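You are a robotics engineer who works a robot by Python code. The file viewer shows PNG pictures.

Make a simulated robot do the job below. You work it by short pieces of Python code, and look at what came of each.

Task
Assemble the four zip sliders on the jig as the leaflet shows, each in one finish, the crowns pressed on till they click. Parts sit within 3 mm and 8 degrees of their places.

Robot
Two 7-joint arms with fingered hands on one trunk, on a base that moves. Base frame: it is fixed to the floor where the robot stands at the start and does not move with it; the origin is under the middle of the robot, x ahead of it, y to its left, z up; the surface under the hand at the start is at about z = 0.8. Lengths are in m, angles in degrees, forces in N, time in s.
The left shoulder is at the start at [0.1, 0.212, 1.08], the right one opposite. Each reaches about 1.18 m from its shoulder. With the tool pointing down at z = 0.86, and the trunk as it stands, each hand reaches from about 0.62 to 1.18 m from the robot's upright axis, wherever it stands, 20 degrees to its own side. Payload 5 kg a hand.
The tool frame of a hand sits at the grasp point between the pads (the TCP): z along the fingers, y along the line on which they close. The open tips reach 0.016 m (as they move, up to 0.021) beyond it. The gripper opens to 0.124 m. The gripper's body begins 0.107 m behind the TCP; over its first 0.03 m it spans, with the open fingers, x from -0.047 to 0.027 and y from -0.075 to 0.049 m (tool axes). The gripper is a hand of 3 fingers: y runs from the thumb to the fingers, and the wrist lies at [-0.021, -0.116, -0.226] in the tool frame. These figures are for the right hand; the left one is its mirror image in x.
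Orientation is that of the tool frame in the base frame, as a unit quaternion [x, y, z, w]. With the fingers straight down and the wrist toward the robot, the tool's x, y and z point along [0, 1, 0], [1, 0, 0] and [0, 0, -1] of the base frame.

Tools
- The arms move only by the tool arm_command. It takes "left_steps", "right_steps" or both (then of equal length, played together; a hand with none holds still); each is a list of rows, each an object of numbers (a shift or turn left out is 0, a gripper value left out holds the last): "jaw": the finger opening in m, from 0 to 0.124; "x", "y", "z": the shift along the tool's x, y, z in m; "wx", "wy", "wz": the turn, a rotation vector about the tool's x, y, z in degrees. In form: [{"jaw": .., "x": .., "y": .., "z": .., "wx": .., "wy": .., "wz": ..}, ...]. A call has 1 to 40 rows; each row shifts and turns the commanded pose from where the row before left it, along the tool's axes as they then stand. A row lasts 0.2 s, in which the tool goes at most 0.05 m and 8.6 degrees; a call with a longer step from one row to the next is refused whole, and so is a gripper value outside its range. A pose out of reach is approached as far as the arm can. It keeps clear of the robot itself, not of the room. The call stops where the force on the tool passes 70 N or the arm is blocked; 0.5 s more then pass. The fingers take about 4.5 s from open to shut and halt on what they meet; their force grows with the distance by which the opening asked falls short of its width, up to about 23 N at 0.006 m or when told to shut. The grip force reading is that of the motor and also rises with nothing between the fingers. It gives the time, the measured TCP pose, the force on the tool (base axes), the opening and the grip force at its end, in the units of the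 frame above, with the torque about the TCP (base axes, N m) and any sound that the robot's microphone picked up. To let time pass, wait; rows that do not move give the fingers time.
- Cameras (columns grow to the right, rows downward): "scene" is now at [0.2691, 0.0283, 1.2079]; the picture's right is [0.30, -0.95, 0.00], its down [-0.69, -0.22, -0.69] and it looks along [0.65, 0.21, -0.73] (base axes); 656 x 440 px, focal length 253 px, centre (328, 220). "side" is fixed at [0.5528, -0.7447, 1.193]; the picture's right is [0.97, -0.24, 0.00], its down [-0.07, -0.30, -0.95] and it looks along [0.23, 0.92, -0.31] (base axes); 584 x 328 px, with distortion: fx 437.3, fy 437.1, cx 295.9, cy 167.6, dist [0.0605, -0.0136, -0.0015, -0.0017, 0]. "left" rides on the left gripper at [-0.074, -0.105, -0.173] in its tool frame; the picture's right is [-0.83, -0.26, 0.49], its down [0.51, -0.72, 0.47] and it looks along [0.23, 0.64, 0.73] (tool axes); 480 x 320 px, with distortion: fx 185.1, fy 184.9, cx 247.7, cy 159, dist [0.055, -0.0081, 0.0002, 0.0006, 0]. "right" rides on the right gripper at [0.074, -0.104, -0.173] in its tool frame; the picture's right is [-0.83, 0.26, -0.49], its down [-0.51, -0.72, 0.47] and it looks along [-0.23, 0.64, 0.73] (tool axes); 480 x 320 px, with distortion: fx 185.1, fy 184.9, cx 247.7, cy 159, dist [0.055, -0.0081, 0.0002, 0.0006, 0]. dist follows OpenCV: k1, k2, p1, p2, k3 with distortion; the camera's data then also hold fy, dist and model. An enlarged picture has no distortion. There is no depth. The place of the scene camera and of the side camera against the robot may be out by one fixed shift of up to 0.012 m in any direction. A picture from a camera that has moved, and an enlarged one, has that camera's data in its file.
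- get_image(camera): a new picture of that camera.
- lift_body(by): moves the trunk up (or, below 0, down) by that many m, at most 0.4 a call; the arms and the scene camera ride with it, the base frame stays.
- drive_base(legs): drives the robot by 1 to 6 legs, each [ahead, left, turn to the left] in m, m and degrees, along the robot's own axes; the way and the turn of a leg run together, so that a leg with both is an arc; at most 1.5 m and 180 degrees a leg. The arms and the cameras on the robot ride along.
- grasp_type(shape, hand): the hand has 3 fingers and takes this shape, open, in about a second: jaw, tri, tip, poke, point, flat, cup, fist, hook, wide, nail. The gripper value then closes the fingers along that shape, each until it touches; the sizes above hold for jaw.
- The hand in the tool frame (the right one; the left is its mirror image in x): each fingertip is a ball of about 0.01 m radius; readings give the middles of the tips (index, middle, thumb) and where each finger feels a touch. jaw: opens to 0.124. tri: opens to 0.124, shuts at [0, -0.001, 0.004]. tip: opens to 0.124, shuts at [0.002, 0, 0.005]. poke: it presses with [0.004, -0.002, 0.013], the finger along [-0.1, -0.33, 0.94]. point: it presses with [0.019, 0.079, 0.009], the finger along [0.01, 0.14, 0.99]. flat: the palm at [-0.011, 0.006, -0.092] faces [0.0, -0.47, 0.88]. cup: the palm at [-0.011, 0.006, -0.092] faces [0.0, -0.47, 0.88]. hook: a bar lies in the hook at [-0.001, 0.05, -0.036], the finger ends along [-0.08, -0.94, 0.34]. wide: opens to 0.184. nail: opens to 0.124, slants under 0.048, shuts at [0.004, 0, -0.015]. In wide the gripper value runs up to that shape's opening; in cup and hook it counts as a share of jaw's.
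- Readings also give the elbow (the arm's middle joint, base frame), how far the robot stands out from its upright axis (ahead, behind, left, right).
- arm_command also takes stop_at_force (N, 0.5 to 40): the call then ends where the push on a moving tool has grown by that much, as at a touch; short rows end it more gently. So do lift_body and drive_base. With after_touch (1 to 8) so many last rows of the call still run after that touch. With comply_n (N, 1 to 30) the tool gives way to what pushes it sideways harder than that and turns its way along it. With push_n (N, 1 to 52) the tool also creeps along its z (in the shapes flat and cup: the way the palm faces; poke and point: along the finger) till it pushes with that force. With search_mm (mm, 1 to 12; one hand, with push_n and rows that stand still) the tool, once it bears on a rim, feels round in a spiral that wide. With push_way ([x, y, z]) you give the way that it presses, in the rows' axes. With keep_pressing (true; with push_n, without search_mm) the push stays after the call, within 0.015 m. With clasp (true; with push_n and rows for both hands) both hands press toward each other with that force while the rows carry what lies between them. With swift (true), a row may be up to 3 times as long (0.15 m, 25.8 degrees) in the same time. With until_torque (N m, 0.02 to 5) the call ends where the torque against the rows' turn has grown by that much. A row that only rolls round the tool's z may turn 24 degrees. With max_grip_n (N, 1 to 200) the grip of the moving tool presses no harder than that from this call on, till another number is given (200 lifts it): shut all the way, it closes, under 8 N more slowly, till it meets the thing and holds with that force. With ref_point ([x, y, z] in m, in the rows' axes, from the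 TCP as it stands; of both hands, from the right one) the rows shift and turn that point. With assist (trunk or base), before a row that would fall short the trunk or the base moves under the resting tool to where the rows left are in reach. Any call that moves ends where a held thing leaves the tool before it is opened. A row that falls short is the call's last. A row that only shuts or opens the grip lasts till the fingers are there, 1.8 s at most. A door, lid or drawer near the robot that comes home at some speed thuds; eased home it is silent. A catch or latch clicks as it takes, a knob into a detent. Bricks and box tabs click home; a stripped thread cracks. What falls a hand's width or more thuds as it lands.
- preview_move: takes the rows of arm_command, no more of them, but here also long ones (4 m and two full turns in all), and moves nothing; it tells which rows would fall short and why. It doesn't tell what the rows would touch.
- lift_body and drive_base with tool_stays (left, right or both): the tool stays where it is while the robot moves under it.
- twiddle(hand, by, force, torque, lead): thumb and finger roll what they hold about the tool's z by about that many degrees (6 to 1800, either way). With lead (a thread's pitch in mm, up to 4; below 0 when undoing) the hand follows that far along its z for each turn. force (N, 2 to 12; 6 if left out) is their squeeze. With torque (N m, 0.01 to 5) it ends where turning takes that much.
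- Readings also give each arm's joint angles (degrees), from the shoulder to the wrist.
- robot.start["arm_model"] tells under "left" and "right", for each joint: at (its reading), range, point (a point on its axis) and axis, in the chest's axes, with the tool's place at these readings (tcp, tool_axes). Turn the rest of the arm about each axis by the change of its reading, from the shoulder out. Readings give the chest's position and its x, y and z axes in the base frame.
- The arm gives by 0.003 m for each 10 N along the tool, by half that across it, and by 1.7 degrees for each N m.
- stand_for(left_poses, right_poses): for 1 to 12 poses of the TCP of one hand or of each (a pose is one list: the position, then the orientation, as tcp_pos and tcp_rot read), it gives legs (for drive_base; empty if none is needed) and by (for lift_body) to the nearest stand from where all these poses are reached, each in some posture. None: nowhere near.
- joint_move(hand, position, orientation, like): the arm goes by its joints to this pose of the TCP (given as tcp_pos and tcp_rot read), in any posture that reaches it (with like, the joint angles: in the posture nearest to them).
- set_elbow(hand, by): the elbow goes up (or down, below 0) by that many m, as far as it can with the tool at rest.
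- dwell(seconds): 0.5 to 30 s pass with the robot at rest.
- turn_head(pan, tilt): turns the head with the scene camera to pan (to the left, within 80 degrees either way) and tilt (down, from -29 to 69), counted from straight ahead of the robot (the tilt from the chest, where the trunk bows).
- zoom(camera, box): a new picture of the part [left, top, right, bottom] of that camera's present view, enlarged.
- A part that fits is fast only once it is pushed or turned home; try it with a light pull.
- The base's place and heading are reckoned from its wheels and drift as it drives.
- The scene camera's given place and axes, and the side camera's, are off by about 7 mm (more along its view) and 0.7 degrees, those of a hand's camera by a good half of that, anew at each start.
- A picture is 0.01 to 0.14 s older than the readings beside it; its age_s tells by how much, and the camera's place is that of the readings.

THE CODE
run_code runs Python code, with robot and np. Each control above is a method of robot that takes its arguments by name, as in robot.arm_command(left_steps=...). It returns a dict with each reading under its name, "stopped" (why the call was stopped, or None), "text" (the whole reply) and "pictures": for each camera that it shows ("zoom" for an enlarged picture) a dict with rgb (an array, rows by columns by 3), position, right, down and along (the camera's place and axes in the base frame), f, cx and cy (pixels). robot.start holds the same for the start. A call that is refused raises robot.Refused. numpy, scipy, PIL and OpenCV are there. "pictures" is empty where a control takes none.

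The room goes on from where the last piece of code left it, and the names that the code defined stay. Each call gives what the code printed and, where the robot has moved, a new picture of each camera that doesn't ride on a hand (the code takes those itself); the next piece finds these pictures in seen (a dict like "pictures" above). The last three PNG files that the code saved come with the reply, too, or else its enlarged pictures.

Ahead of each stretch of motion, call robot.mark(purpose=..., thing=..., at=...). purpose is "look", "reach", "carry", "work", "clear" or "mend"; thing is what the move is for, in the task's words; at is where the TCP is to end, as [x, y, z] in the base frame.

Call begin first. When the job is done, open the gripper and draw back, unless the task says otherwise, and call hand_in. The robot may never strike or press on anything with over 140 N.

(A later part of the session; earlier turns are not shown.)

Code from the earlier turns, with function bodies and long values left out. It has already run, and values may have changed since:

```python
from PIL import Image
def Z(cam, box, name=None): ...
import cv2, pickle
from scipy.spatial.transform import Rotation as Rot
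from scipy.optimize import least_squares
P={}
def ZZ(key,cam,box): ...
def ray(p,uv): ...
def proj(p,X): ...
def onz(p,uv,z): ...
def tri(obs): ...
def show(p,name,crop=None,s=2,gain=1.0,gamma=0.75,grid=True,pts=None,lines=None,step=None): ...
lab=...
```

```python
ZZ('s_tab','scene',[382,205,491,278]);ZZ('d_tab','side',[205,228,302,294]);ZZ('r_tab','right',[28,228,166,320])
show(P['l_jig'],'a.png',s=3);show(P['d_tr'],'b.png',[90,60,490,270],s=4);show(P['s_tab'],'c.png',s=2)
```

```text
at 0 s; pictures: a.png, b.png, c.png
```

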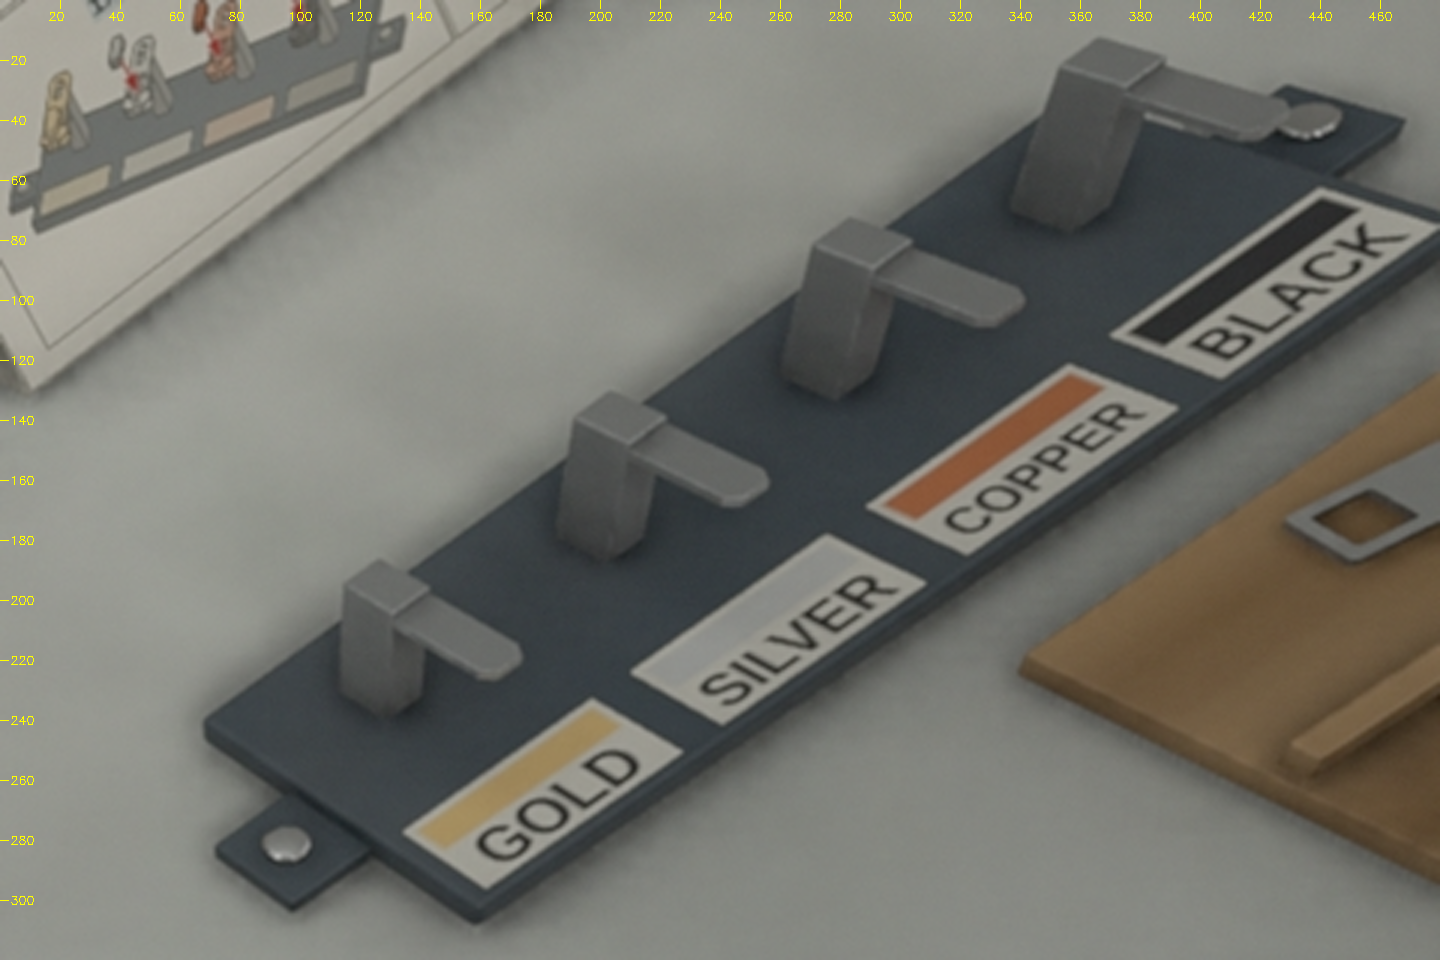

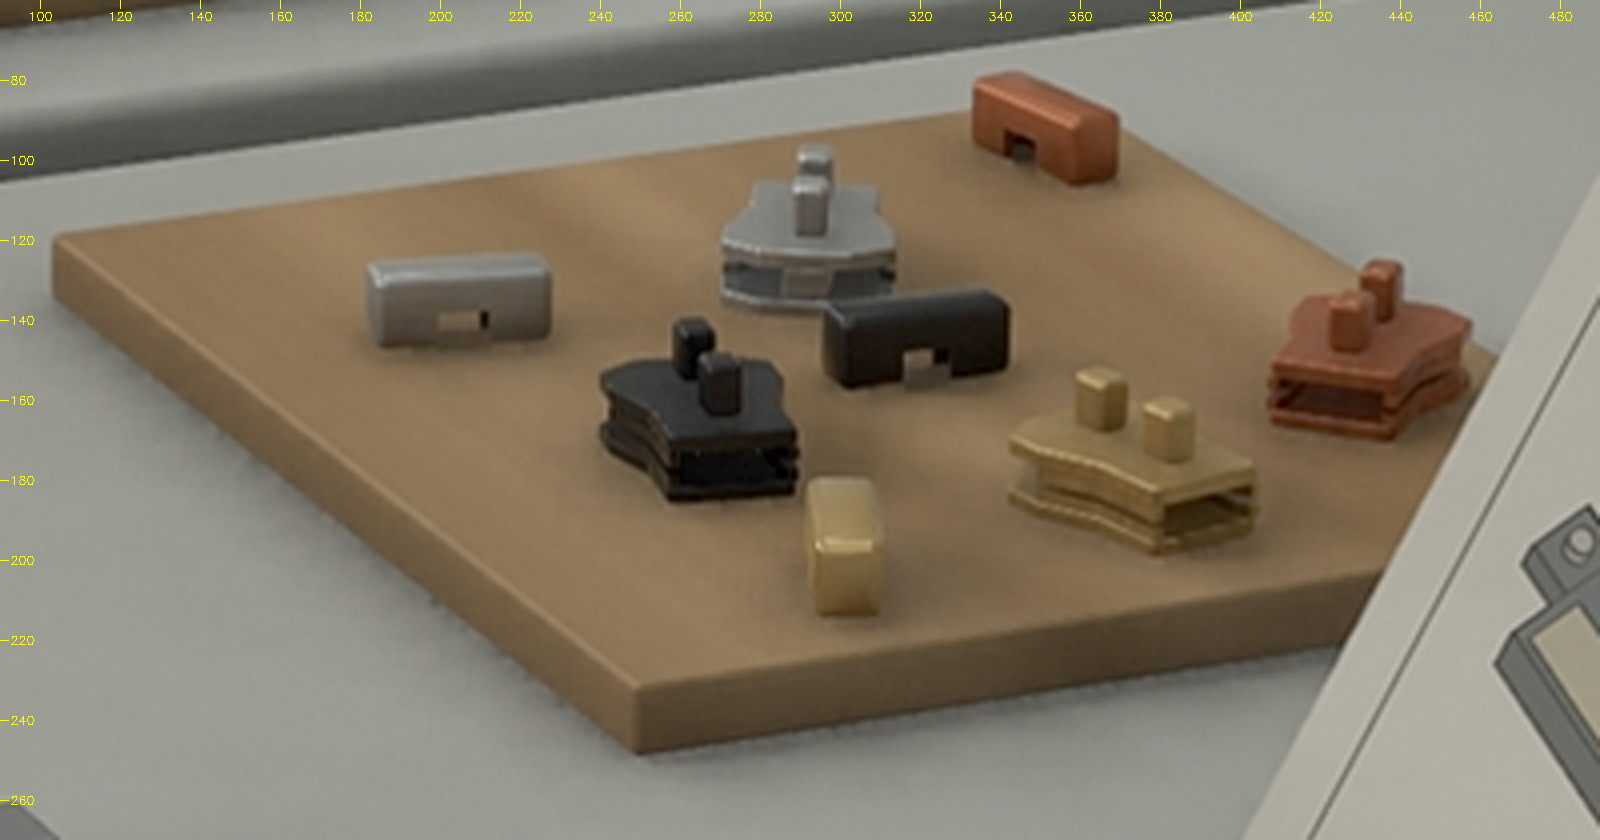

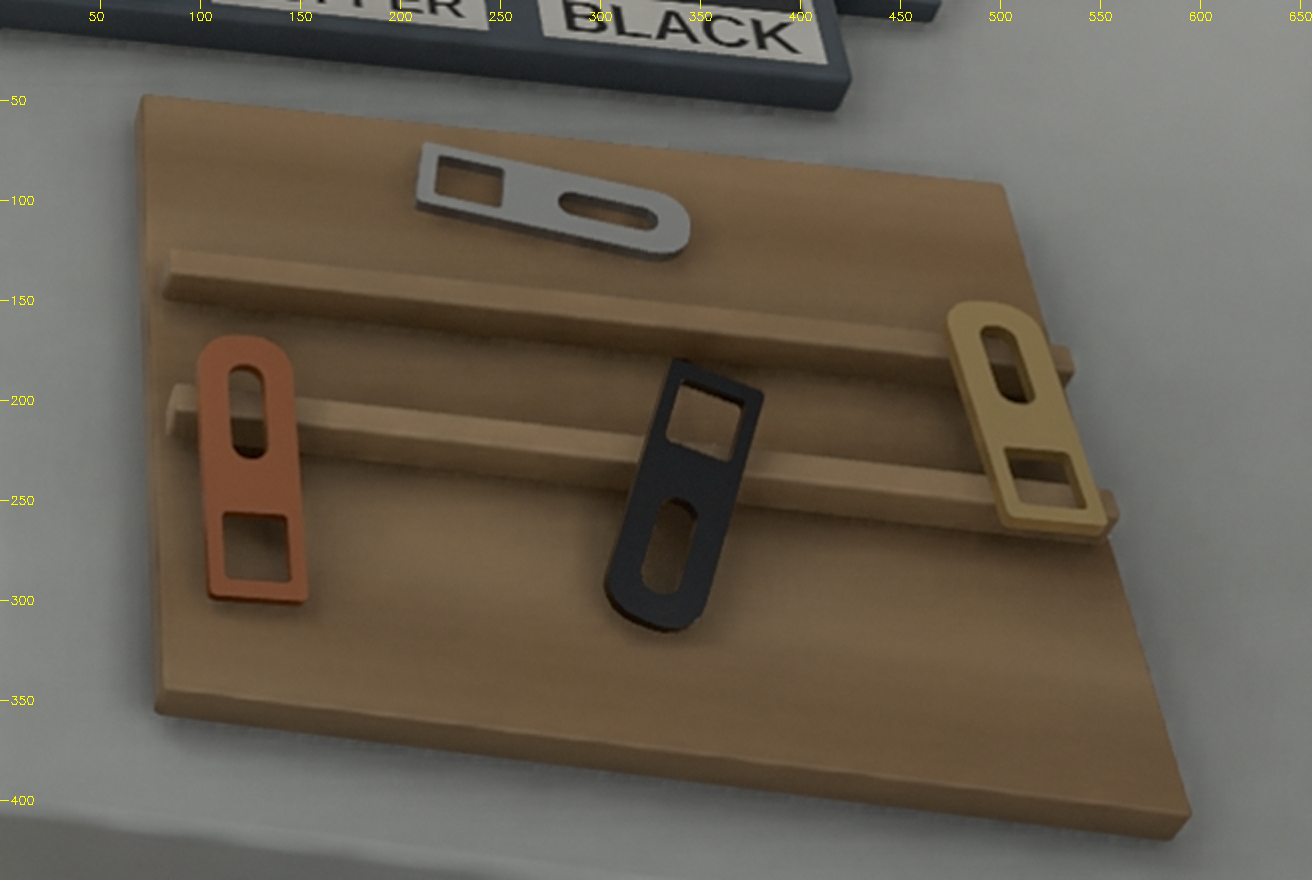

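```python
ZZ('d_post','side',[262,184,359,250])
show(P['r_tab'],'a.png',s=3);show(P['d_tab'],'b.png',s=2.5);show(P['d_post'],'c.png',[80,0,440,328],s=4)
```

```text
at 0 s; pictures: a.png, b.png, c.png
```

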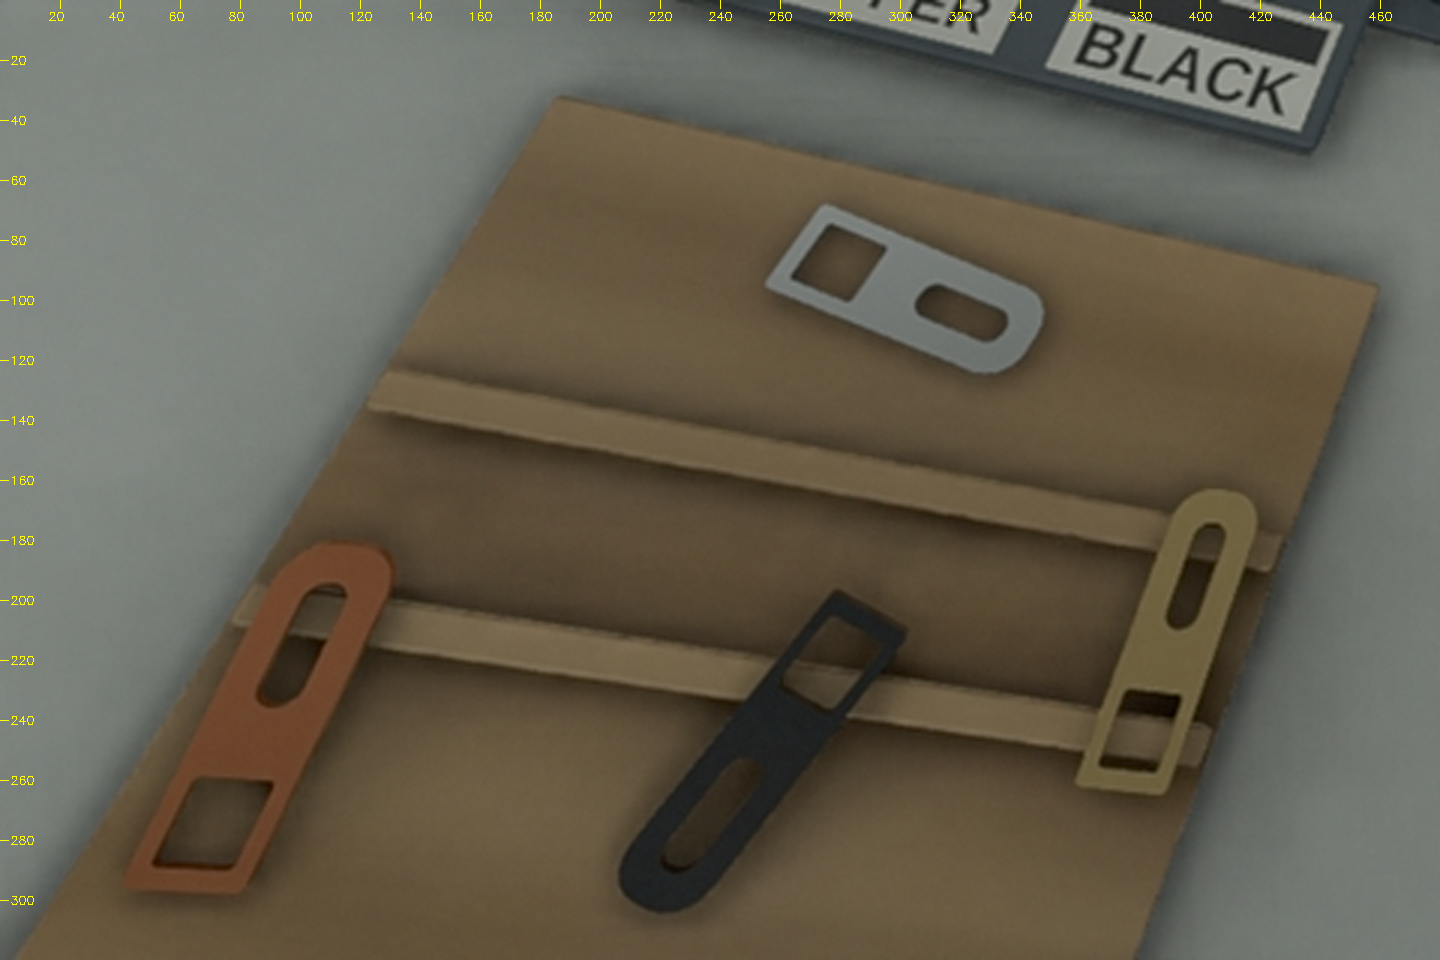

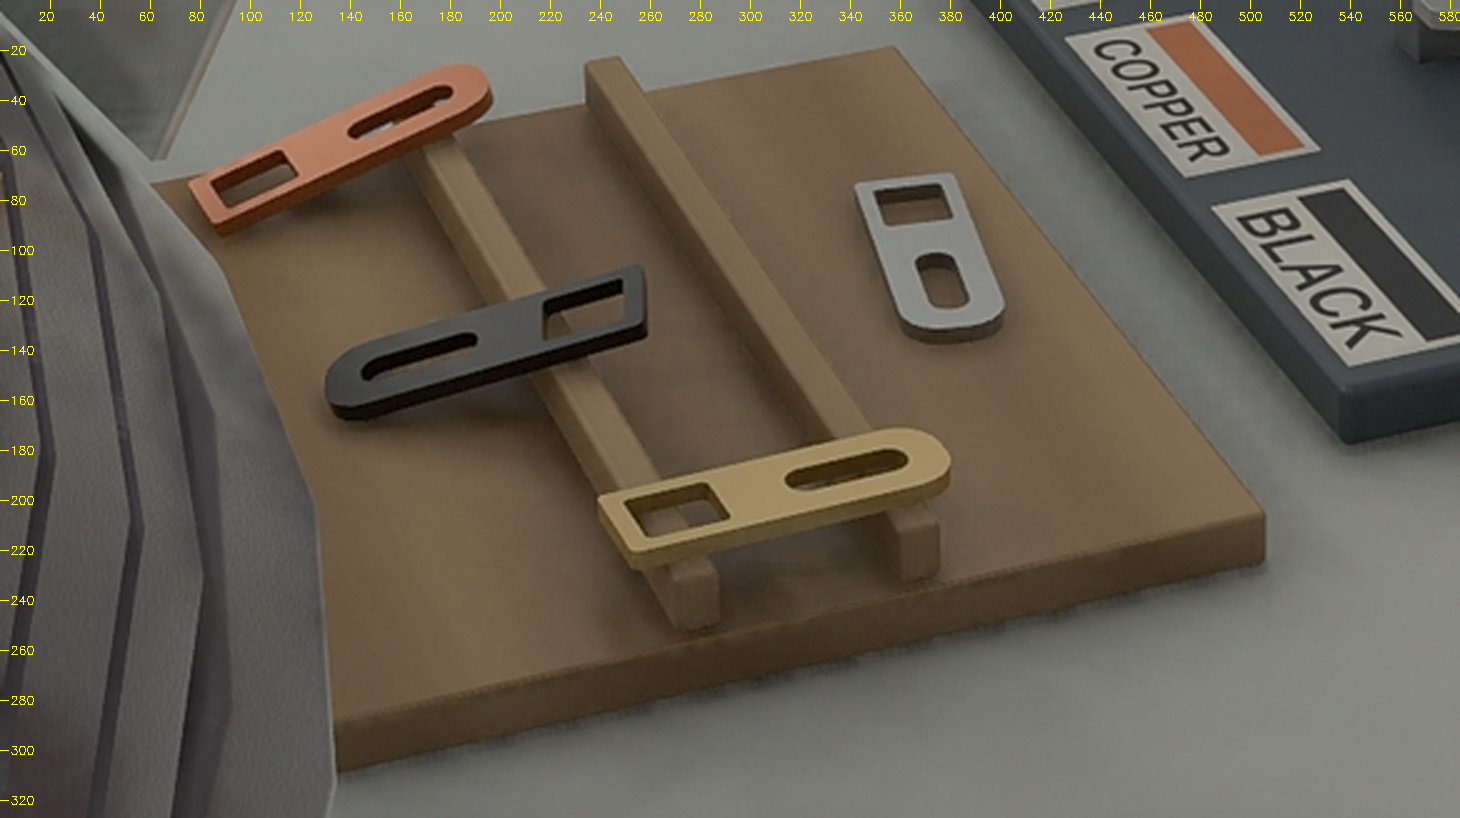

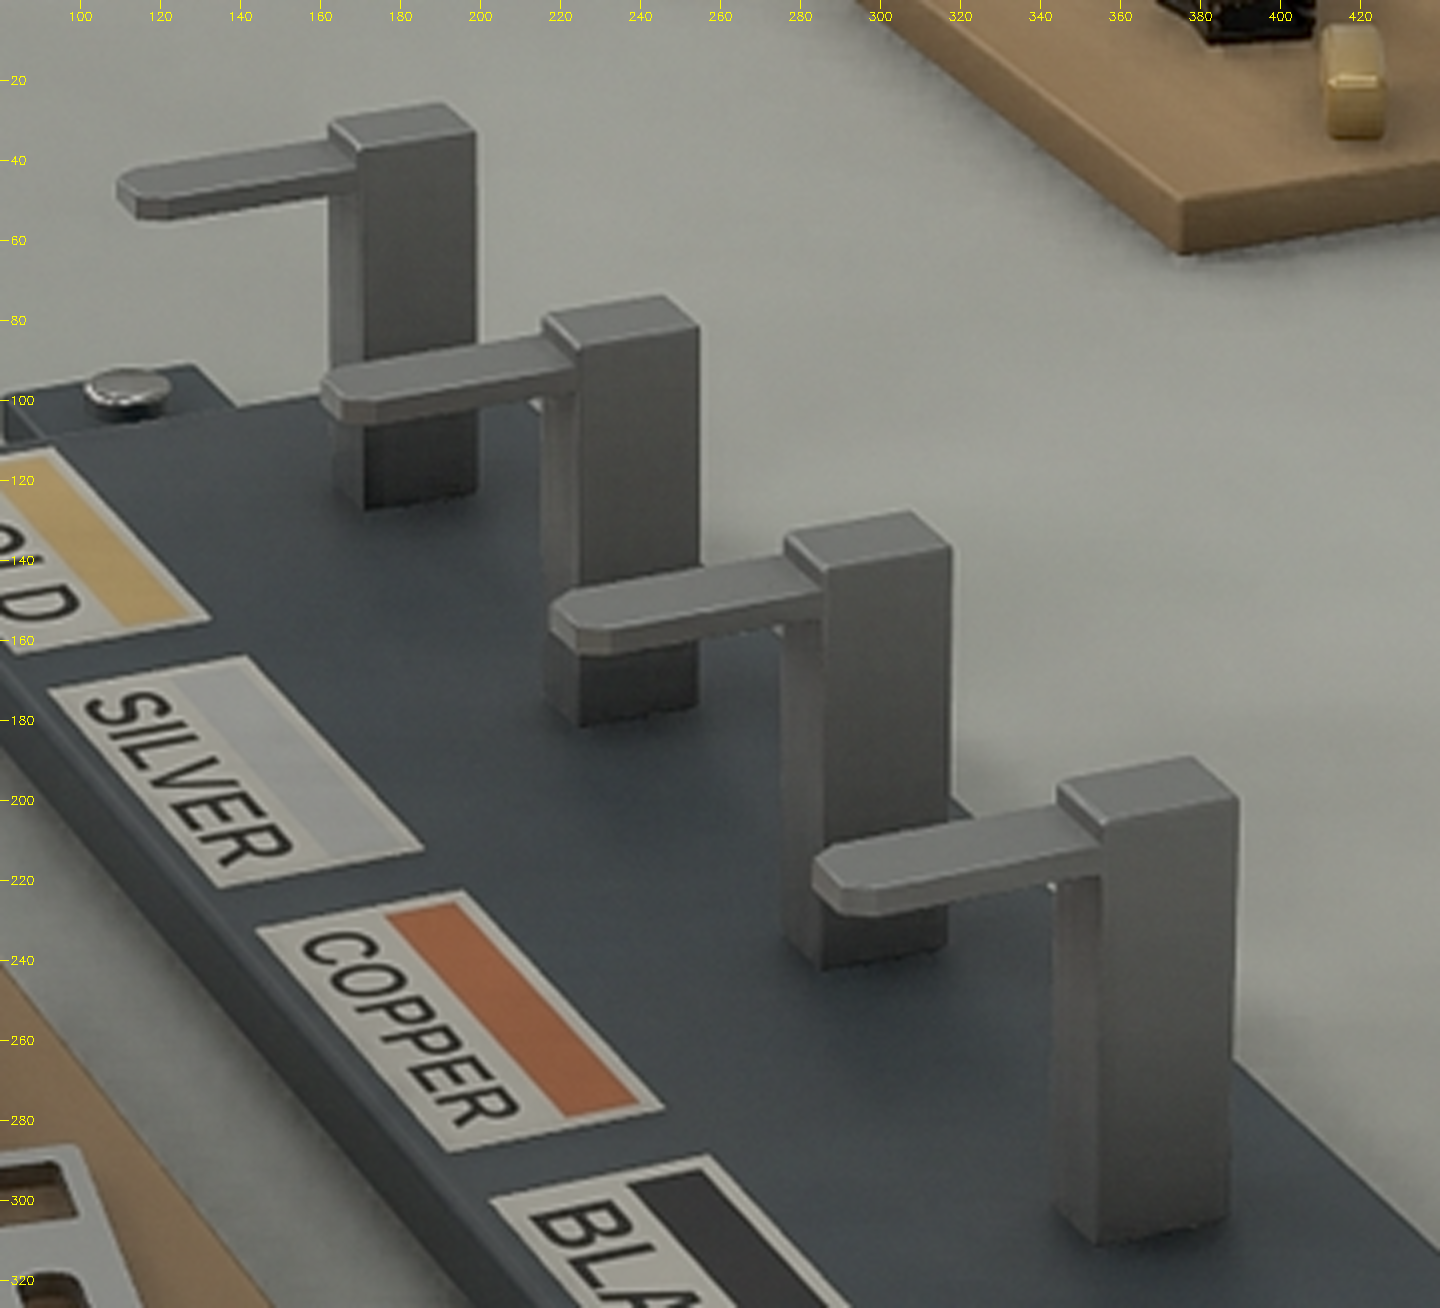

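```python
def D(pts,s,o=(0,0)): return np.array(pts,float)/s+np.array(o)
lab['l_jig']=D([(402,831),(592,698),(683,751),(486,889),(631,673),(827,534),(927,582),(722,724),(866,507),(1070,364),(1179,408),(967,555),(1110,336),(1322,187),(1442,226),(1221,379)],3)
post={'l_jig':D([(343,586),(380,559),(430,590),(392,615),(573,418),(612,390),(667,418),(627,446),(812,246),(851,217),(913,241),(871,270),(1059,66),(1100,37),(1167,58),(1124,88)],3),
'd_post':D([(443,102),(477,131),(361,150),(328,121),(663,294),(700,326),(579,348),(541,315),(910,511),(953,547),(826,571),(783,534),(1192,756),(1240,798),(1106,825),(1057,782)],4,(80,0)),
's_jig':D([(262,198),(303,201),(301,238),(259,234),(523,221),(565,224),(565,261),(522,257),(789,244),(832,247),(836,286),(792,282),(1061,268),(1104,271),(1113,310),(1068,306)],2),
'r_jig':D([(364,183),(414,199),(367,252),(316,236),(675,281),(721,295),(684,348),(637,334),(956,368),(997,381),(969,433),(925,420),(1208,447),(1246,459),(1225,511),(1185,499)],3)}
OBS=[]
for k,v in lab.items(): OBS+=[(k,('lab',i),v[i]) for i in range(16)]
for k,v in post.items(): OBS+=[(k,('post',i),v[i]) for i in range(16)]
def add(k,names,pts):
    for n,q in zip(names,pts): OBS.append((k,('free',n),q))
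add('s_tr',['AFL','AFR','ANR','ANL'],D([(309,75),(1437,167),(1320,719),(56,604)],4,(140,120)))
add('r_tr',['AFL','AFR'],D([(476,111),(1392,535)],3))
add('l_tr',['AFL','AFR','ANR','ANL'],D([(185,522),(790,57),(1237,390),(537,908)],3))
add('d_tr',['ANL','ANR'],D([(53,235),(637,688)],4,(90,60)))
add('s_tab',['BFL','BFR','BNR','BNL'],D([(142,95),(1003,184),(1191,815),(161,687)],2))
add('r_tab',['BFL','BFR'],D([(557,96),(1380,286)],3))
add('d_tab',['BFL','BFR'],D([(893,45),(1266,513)],2.5))
add('l_jig',['BFL'],D([(1024,655)],3))
CAMS=['scene','side','left','right']
COR={c:np.zeros(6) for c in CAMS}
def cc(p,cor=None):
    if isinstance(p,str): p=P[p]
    c=(cor or COR)[p['cam']]
    R=np.stack([p['right'],p['down'],p['along']],1); U,_,Vt=np.linalg.svd(R); R=U@Vt
    q=dict(p); q['position']=p['position']+R@c[3:]; R=R@Rot.from_rotvec(c[:3]).as_matrix()
    q['right'],q['down'],q['along']=R.T; return q
def Rz(a): a=np.radians(a); return np.array([[np.cos(a),-np.sin(a),0],[np.sin(a),np.cos(a),0],[0,0,1]])
# jig frame: origin = middle of near top edge of gold post; x away from robot, y left
def jigpt(g,kind,i):
    st,c=divmod(i,4); pitch,pl,pw,lx0,lx1,lw,lz=g
    if kind=='post': q=[(pl,pw/2,0),(pl,-pw/2,0),(0,-pw/2,0),(0,pw/2,0)][c]
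    else: q=[(lx1,lw/2,lz),(lx1,-lw/2,lz),(lx0,-lw/2,lz),(lx0,lw/2,lz)][c]
    return np.array(q)-[0,pitch*st,0]
fn=sorted({o[1][1] for o in OBS if o[1][0]=='free'})
F0=np.array([tri([(P[k],q) for k,n,q in OBS if n==('free',m)])[0] for m in fn])
x0=np.r_[np.zeros(24),[0.74,0.10,0.856,8.5],[.06,.014,.01,-.04,-.02,.05,-.04],F0.ravel()]
def res(x):
    cor={c:x[6*i:6*i+6] for i,c in enumerate(CAMS)}; J=x[24:28]; g=x[28:35]; F=dict(zip(fn,x[35:].reshape(-1,3)))
    C={k:cc(k,cor) for k in {o[0] for o in OBS}}; r=[]
    for k,n,q in OBS:
        X=F[n[1]] if n[0]=='free' else J[:3]+Rz(J[3])@jigpt(g,*n)
        r+=list((proj(C[k],X)-q)/(0.6 if n[0]=='free' else 0.3))
    for c in CAMS:
        s=(0.5,0.007) if c in('scene','side') else (0.28,0.003)
        r+=list(cor[c][:3]/np.radians(s[0]))+list(cor[c][3:]/s[1])
    for t in 'AB':
        z=np.array([F[n][2] for n in fn if n[0]==t]); r+=list((z-z.mean())/0.0002)
    r.append((np.mean([F[n][2] for n in fn if n[0]=='A'])-np.mean([F[n][2] for n in fn if n[0]=='B']))/0.01)
    return np.array(r)
S=least_squares(res,x0,x_scale='jac'); x=S.x
print('rms',np.sqrt(np.mean(S.fun**2)),np.abs(S.fun).max())
sd=np.sqrt(np.diag(np.linalg.inv(S.jac.T@S.jac)))
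for i,c in enumerate(CAMS): COR[c]=x[6*i:6*i+6]; print(c,np.degrees(COR[c][:3]),COR[c][3:]*1000)
JIG=x[24:28];G=x[28:35];print(JIG,sd[24:28],G*1000,sd[28:35]*1000); FREE=dict(zip(fn,x[35:].reshape(-1,3))); print(FREE)
```

```text
rms 0.9238284715950087 3.2609470582096853
scene [-0.5022  0.1124  0.347 ] [-6.8529 -1.7644 15.6625]
side [-0.1257  0.2525  0.4606] [3.0711 3.7903 5.023 ]
left [-0.3351  0.0966 -0.0085] [ 0.1157  1.4422 -3.4585]
right [-0.4193 -0.2633 -0.0596] [2.5542 0.0167 0.306 ]
[0.7474 0.1082 0.8484 8.581 ] [0.0025 0.0021 0.0033 0.1568] [ 59.8109  13.5211   9.56   -47.0949 -25.4354  49.9987 -41.7265] [0.3675 0.0943 0.0723 0.2987 0.1783 0.3099 0.2724]
{'AFL': array([0.9718, 0.3402, 0.8032]), 'AFR': array([0.992 , 0.1926, 0.8031]), 'ANL': array([0.8439, 0.3217, 0.8034]), 'ANR': array([0.8645, 0.1747, 0.8032]), 'BFL': array([0.6896, 0.0167, 0.8041]), 'BFR': array([ 0.7117, -0.1308,  0.8041]), 'BNL': array([ 0.5628, -0.0021,  0.8041]), 'BNR': array([ 0.5849, -0.1501,  0.8041])}
at 0 s; pictures: none, as the robot has not moved
```

```python
S=least_squares(lambda x:np.r_[res(x),(x[28]-0.06)/1e-5],x,x_scale='jac'); x=S.x
for i,c in enumerate(CAMS): COR[c]=x[6*i:6*i+6]; print(c,np.degrees(COR[c][:3]),COR[c][3:]*1000)
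JIG=x[24:28];G=x[28:35];print(JIG,G*1000); FREE=dict(zip(fn,x[35:].reshape(-1,3))); print(FREE)
def T3(*o): return tri([(cc(k),q) for k,q in o])
sS=lambda a,b:('s_tr',D((a,b),4,(140,120))); sD=lambda a,b:('d_tr',D((a,b),4,(90,60))); sR=lambda a,b:('r_tr',D((a,b),3)); sL=lambda a,b:('l_tr',D((a,b),3))
print('gold lug front',T3(sS(1146,291),sD(1101,375),sR(993,599),sL(836,257)))
print('gold lug rear',T3(sS(1236,290),sD(1168,405),sR(1073,625),sL(882,208)))
print('gold narrow top corner',T3(sS(1292,355),sD(1160,492),sR(1109,682),sL(939,223)))
print('gold narrow bottom corner',T3(sS(1290,412),sD(1160,553),sR(1116,711)))
print('copper narrow top/bot',T3(sS(1085,213),sD(1270,366),sR(1026,500),sL(716,247)),T3(sS(1084,264),sD(1269,427),sR(1034,526)))
print('copper narrow2 top/bot',T3(sS(1167,185),sD(1393,377),sR(1123,498),sL(723,195)),T3(sS(1166,234),sD(1391,439),sR(1128,524)))
def rect(k,c,z,half,res=0.0001,ang=0):
    p=cc(k); n=int(2*half/res); a=(np.arange(n)+.5)*res-half
    U,V=np.meshgrid(a,a) # image right = local x, image up = local y
    L=np.stack([U,-V,0*U],-1)@Rz(ang).T+[c[0],c[1],z]
    uv=proj(p,L).astype(np.float32)-0.5
    im=cv2.remap(p['rgb'],uv[...,0],uv[...,1],cv2.INTER_CUBIC)
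    return ((im/255.)**0.7*255).astype(np.uint8)
zt=0.8033+0.009
cen=np.mean([FREE[n] for n in fn if n[0]=='A'],0)
ims=[rect(k,cen,zt,0.085,0.00022) for k in('r_tr','l_tr')]
Image.fromarray(np.hstack(ims)).save('a.png'); print(cen)
```

```text
scene [-0.5017  0.1122  0.3471] [-7.0641 -1.0034 15.3256]
side [-0.1254  0.253   0.4598] [3.7316 4.8361 2.8366]
left [-0.3358  0.0948 -0.0076] [-0.5991  1.9697 -3.4521]
right [-0.4173 -0.2598 -0.0593] [ 2.9752 -0.0228  0.6012]
[0.7481 0.1084 0.847  8.5808] [ 59.9999  13.5639   9.5901 -47.2427 -25.5146  50.1564 -41.8592]
{'AFL': array([0.9732, 0.3411, 0.8017]), 'AFR': array([0.9935, 0.193 , 0.8015]), 'ANL': array([0.8449, 0.3226, 0.8018]), 'ANR': array([0.8656, 0.1751, 0.8017]), 'BFL': array([0.6901, 0.0166, 0.8026]), 'BFR': array([ 0.7123, -0.1313,  0.8026]), 'BNL': array([ 0.5629, -0.0023,  0.8026]), 'BNR': array([ 0.5851, -0.1507,  0.8026])}
gold lug front (array([0.929 , 0.2144, 0.8152]), [0.47, 0.16, 0.59, 0.07])
gold lug rear (array([0.9322, 0.2033, 0.8156]), [0.46, 0.27, 0.48, 0.79])
gold narrow top corner (array([0.9287, 0.1955, 0.8094]), [0.36, 0.38, 0.59, 0.46])
gold narrow bottom corner (array([0.9288, 0.1954, 0.8022]), [0.21, 0.12, 0.16])
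copper narrow top/bot (array([0.9536, 0.2288, 0.8094]), [0.48, 0.72, 0.9, 0.55]) (array([0.9543, 0.2294, 0.8021]), [0.53, 0.58, 0.6])
copper narrow2 top/bot (array([0.9647, 0.2213, 0.809 ]), [0.15, 0.1, 0.07, 0.28]) (array([0.9648, 0.2212, 0.8022]), [0.14, 0.13, 0.1])
[0.9193 0.2579 0.8017]
at 0 s; pictures: a.png
```

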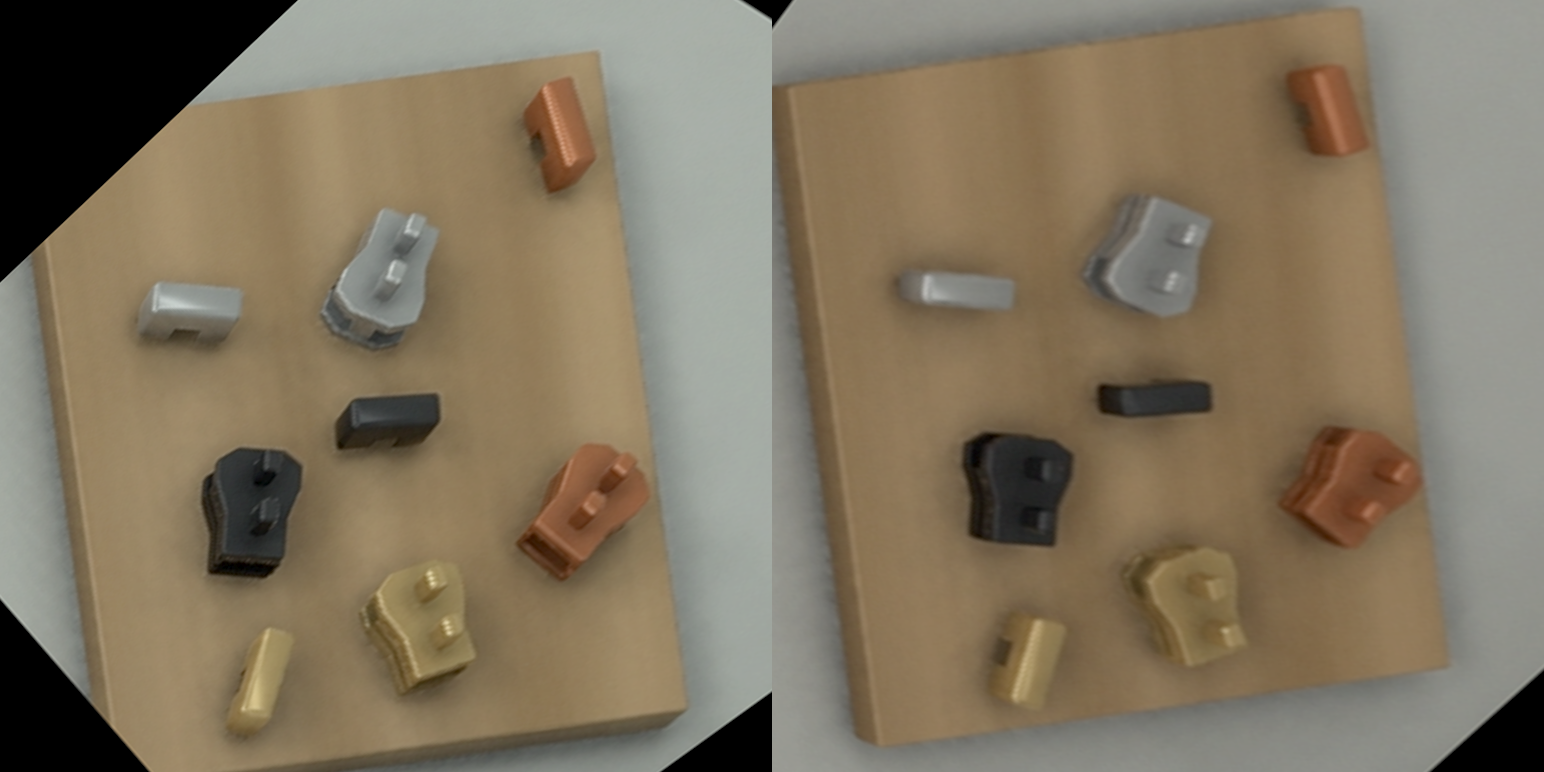

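```python
ZZ('d_hand','side',[250,0,430,101]); show(P['d_hand'],'a.png',s=2.5,gamma=0.55)
ZZ('r_hand','right',[190,110,400,290]); show(P['r_hand'],'b.png',s=2.5,gamma=0.55)
ZZ('s_hand','scene',[530,0,656,84]); show(P['s_hand'],'c.png',s=2,gamma=0.55)
p=dict(robot.start['pictures']['scene']);p['cam']='scene';P['s0']=p
p=dict(robot.start['pictures']['side']);p['cam']='side';P['d0']=p
print('leaflet TL',T3(('s0',(386,30)),('d0',(415,84))),'BL',T3(('s0',(371,157)),('d0',(351,205))),'BR',onz(cc('s0'),(532,169),0.797))
print('table far edge',onz(cc('s0'),(298,116),0.795),onz(cc('s0'),(370,121),0.795),'near',onz(cc('s0'),(229,252),0.795),onz(cc('s0'),(655,308),0.795))
```

```text
leaflet TL (array([1.0477, 0.1284, 1.0599]), [0.13, 0.13]) BL (array([0.8985, 0.1053, 0.7979]), [0.68, 0.68]) BR [ 0.9672 -0.3131  0.797 ]
table far edge [1.0802 0.3984 0.795 ] [1.1164 0.1492 0.795 ] near [0.4965 0.309  0.795 ] [ 0.6035 -0.4197  0.795 ]
at 0 s; pictures: a.png, b.png, c.png
```

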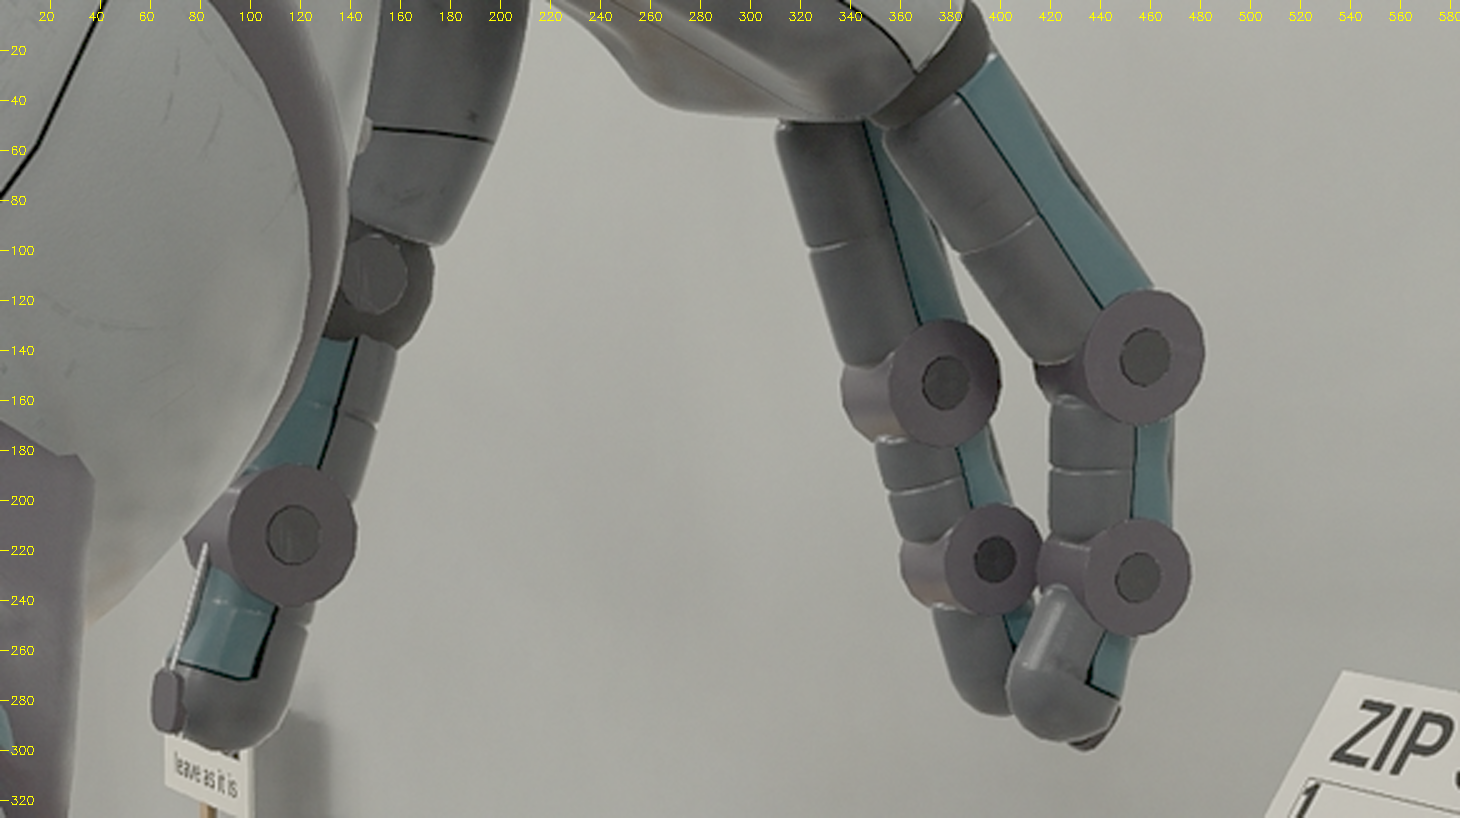

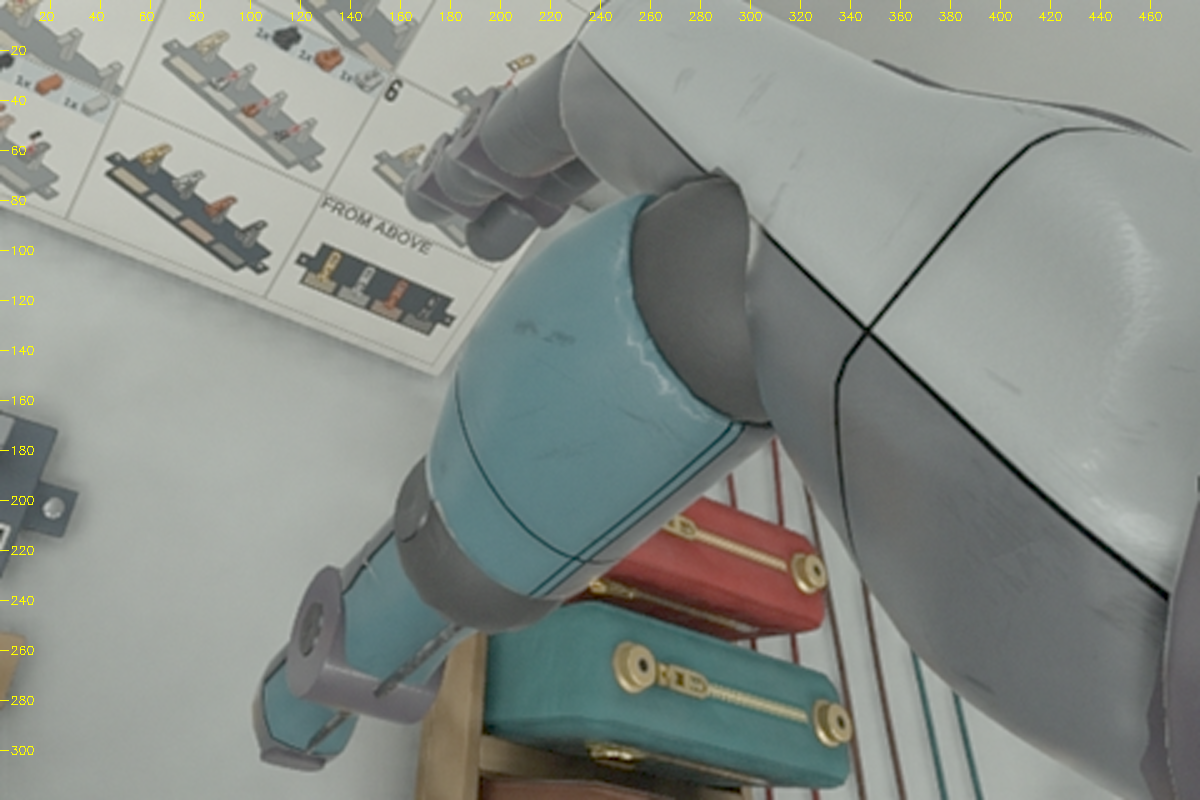

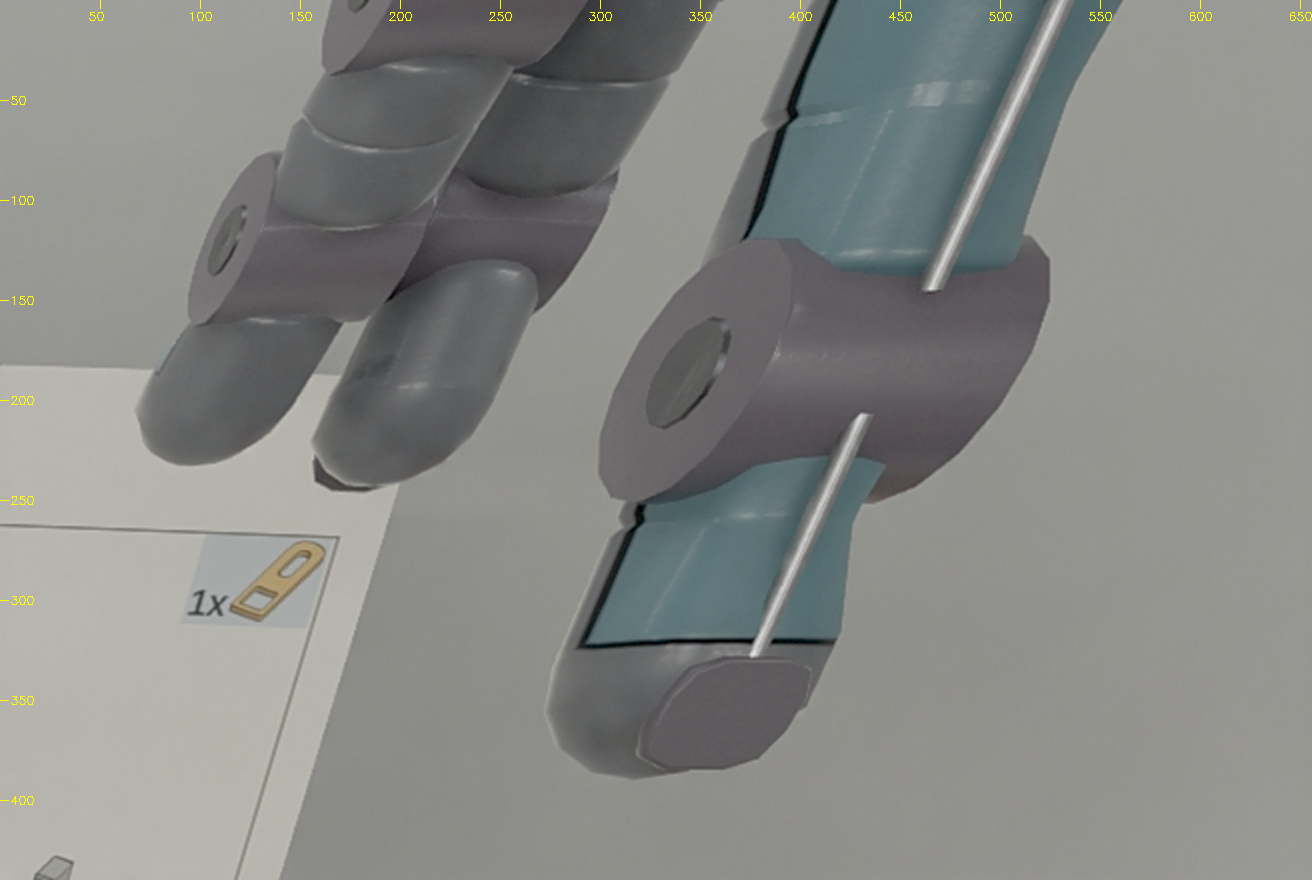

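```python
from scipy.interpolate import CubicSpline, PchipInterpolator
from scipy.spatial.transform import Slerp
LAST=dict(robot.start)
def upd(r):
    LAST.update({k:v for k,v in r.items() if k!='pictures'}); return r
def RY(yaw,pitch=0,roll=0):
    a=np.radians(yaw); R=np.array([[-np.sin(a),np.cos(a),0],[np.cos(a),np.sin(a),0],[0,0,-1.]])
    return R@Rot.from_rotvec([0,np.radians(pitch),0]).as_matrix()@Rot.from_rotvec([np.radians(roll),0,0]).as_matrix()
def pose(h): return np.array(LAST[h+'_tcp_pos'],float),Rot.from_quat(LAST[h+'_tcp_rot']).as_matrix()
def ypr(R):
    yaw=np.degrees(np.arctan2(R[1,1],R[0,1])); v=np.degrees(Rot.from_matrix(RY(yaw).T@R).as_rotvec()); return np.array([yaw,v[1],v[0]])
def mkrows(p0,R0,poses,jaw=None):
    rows=[]
    for p,R in poses:
        d=R0.T@(p-p0); w=np.degrees(Rot.from_matrix(R0.T@R).as_rotvec())
        rows.append(dict(zip(['x','y','z','wx','wy','wz'],map(float,np.r_[d,w])))); p0,R0=p,R
    if jaw is not None: rows[0]['jaw']=float(jaw)
    return rows
def plan(p0,R0,wps,v=0.035,w=7.0,nmin=1):
    ps=[p0]+[np.array(a[0],float) for a in wps]; Rs=[R0]
    for a in wps: Rs.append(Rs[-1] if a[1] is None else a[1])
    seg=[max(np.linalg.norm(ps[i+1]-ps[i])/v,np.degrees(Rot.from_matrix(Rs[i].T@Rs[i+1]).magnitude())/w,1e-3) for i in range(len(wps))]
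    t=np.r_[0,np.cumsum(seg)]; f=PchipInterpolator(t,np.array(ps)); sl=Slerp(t,Rot.from_matrix(Rs))
    n=max(int(np.ceil(t[-1])),nmin)
    while True:
        u=np.arange(n+1)/n; u=u-0.3*np.sin(2*np.pi*u)/(2*np.pi); tt=np.clip(u*t[-1],0,t[-1])
        pp=f(tt); RR=sl(tt)
        if np.linalg.norm(np.diff(pp,axis=0),axis=1).max()<min(0.049,v*1.45) and np.degrees((RR[:-1].inv()*RR[1:]).magnitude()).max()<8.5: break
        n+=1
    return list(zip(pp[1:],RR.as_matrix()[1:]))
def rep(h,r=None):
    p,R=pose(h)
    print(h,'t',LAST['t'],'stop',LAST['stopped'],'p',p,'ypr',ypr(R).round(2),'F',LAST[h+'_ft_force'],'gap',LAST[h+'_finger_gap'],'grip',LAST[h+'_grip_force'],'\n  tips',LAST[h+'_fingertips'],'q',LAST[h+'_joint angles'])
    if r is not None:
        ex={k:v for k,v in r.items() if k not in robot.start}
        if ex: print('  extra',ex)
def go(h,wps,jaw=None,v=0.035,w=7.0,nmin=1,jaw_at=0,tail=0,**kw):
    p0,R0=pose(h); rows=mkrows(p0,R0,plan(p0,R0,wps,v,w,nmin))+[{'x':0.0} for _ in range(tail)]
    if jaw is not None: rows[min(jaw_at,len(rows)-1)]['jaw']=float(jaw)
    r=upd(robot.arm_command(**{h+'_steps':rows},**kw)); rep(h,r); return r
def prev(h,wps):
    p0,R0=pose(h); r=robot.preview_move(**{h+'_steps':mkrows(p0,R0,[(np.array(a,float),b) for a,b in wps])}); print(r['text']); return r
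prev('right',[((0.82,0.10,1.0),RY(10)),((0.93,0.203,0.90),RY(17)),((0.93,0.203,0.816),RY(17)),((0.93,0.203,0.90),RY(17)),((0.70,0.10,0.88),RY(98.6)),((0.70,0.10,0.852),RY(98.6)),((0.74,0.107,0.852),RY(98.6))])
prev('right',[((0.65,-0.13,0.9),RY(50)),((0.65,-0.13,0.817),RY(95)),((0.76,-0.07,0.85),RY(98.6))])
prev('right',[((0.62,-0.08,0.9),RY(30)),((0.62,-0.08,0.817),RY(70)),((0.7,-0.07,0.9),RY(0)),((0.78,-0.07,0.85),RY(-81.4))])
prev('left',[((0.92,0.29,0.9),RY(-20)),((0.92,0.29,0.817),RY(-20)),((0.72,0.05,0.9),RY(-81.4)),((0.75,0.05,0.85),RY(-81.4))])
```

```text
every row is in reach
right fingertips at the last pose, as now bent (base frame): [[0.72, 0.175, 0.849], [0.745, 0.179, 0.848], [0.751, 0.035, 0.851]]
every row is in reach
right fingertips at the last pose, as now bent (base frame): [[0.74, -0.002, 0.847], [0.765, 0.003, 0.846], [0.771, -0.142, 0.849]]
every row is in reach
right fingertips at the last pose, as now bent (base frame): [[0.8, -0.14, 0.847], [0.775, -0.145, 0.846], [0.769, 0.0, 0.849]]
every row is in reach
left fingertips at the last pose, as now bent (base frame): [[0.753, -0.022, 0.847], [0.777, -0.018, 0.846], [0.74, 0.121, 0.849]]
at 0 s; pictures: scene, side
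```

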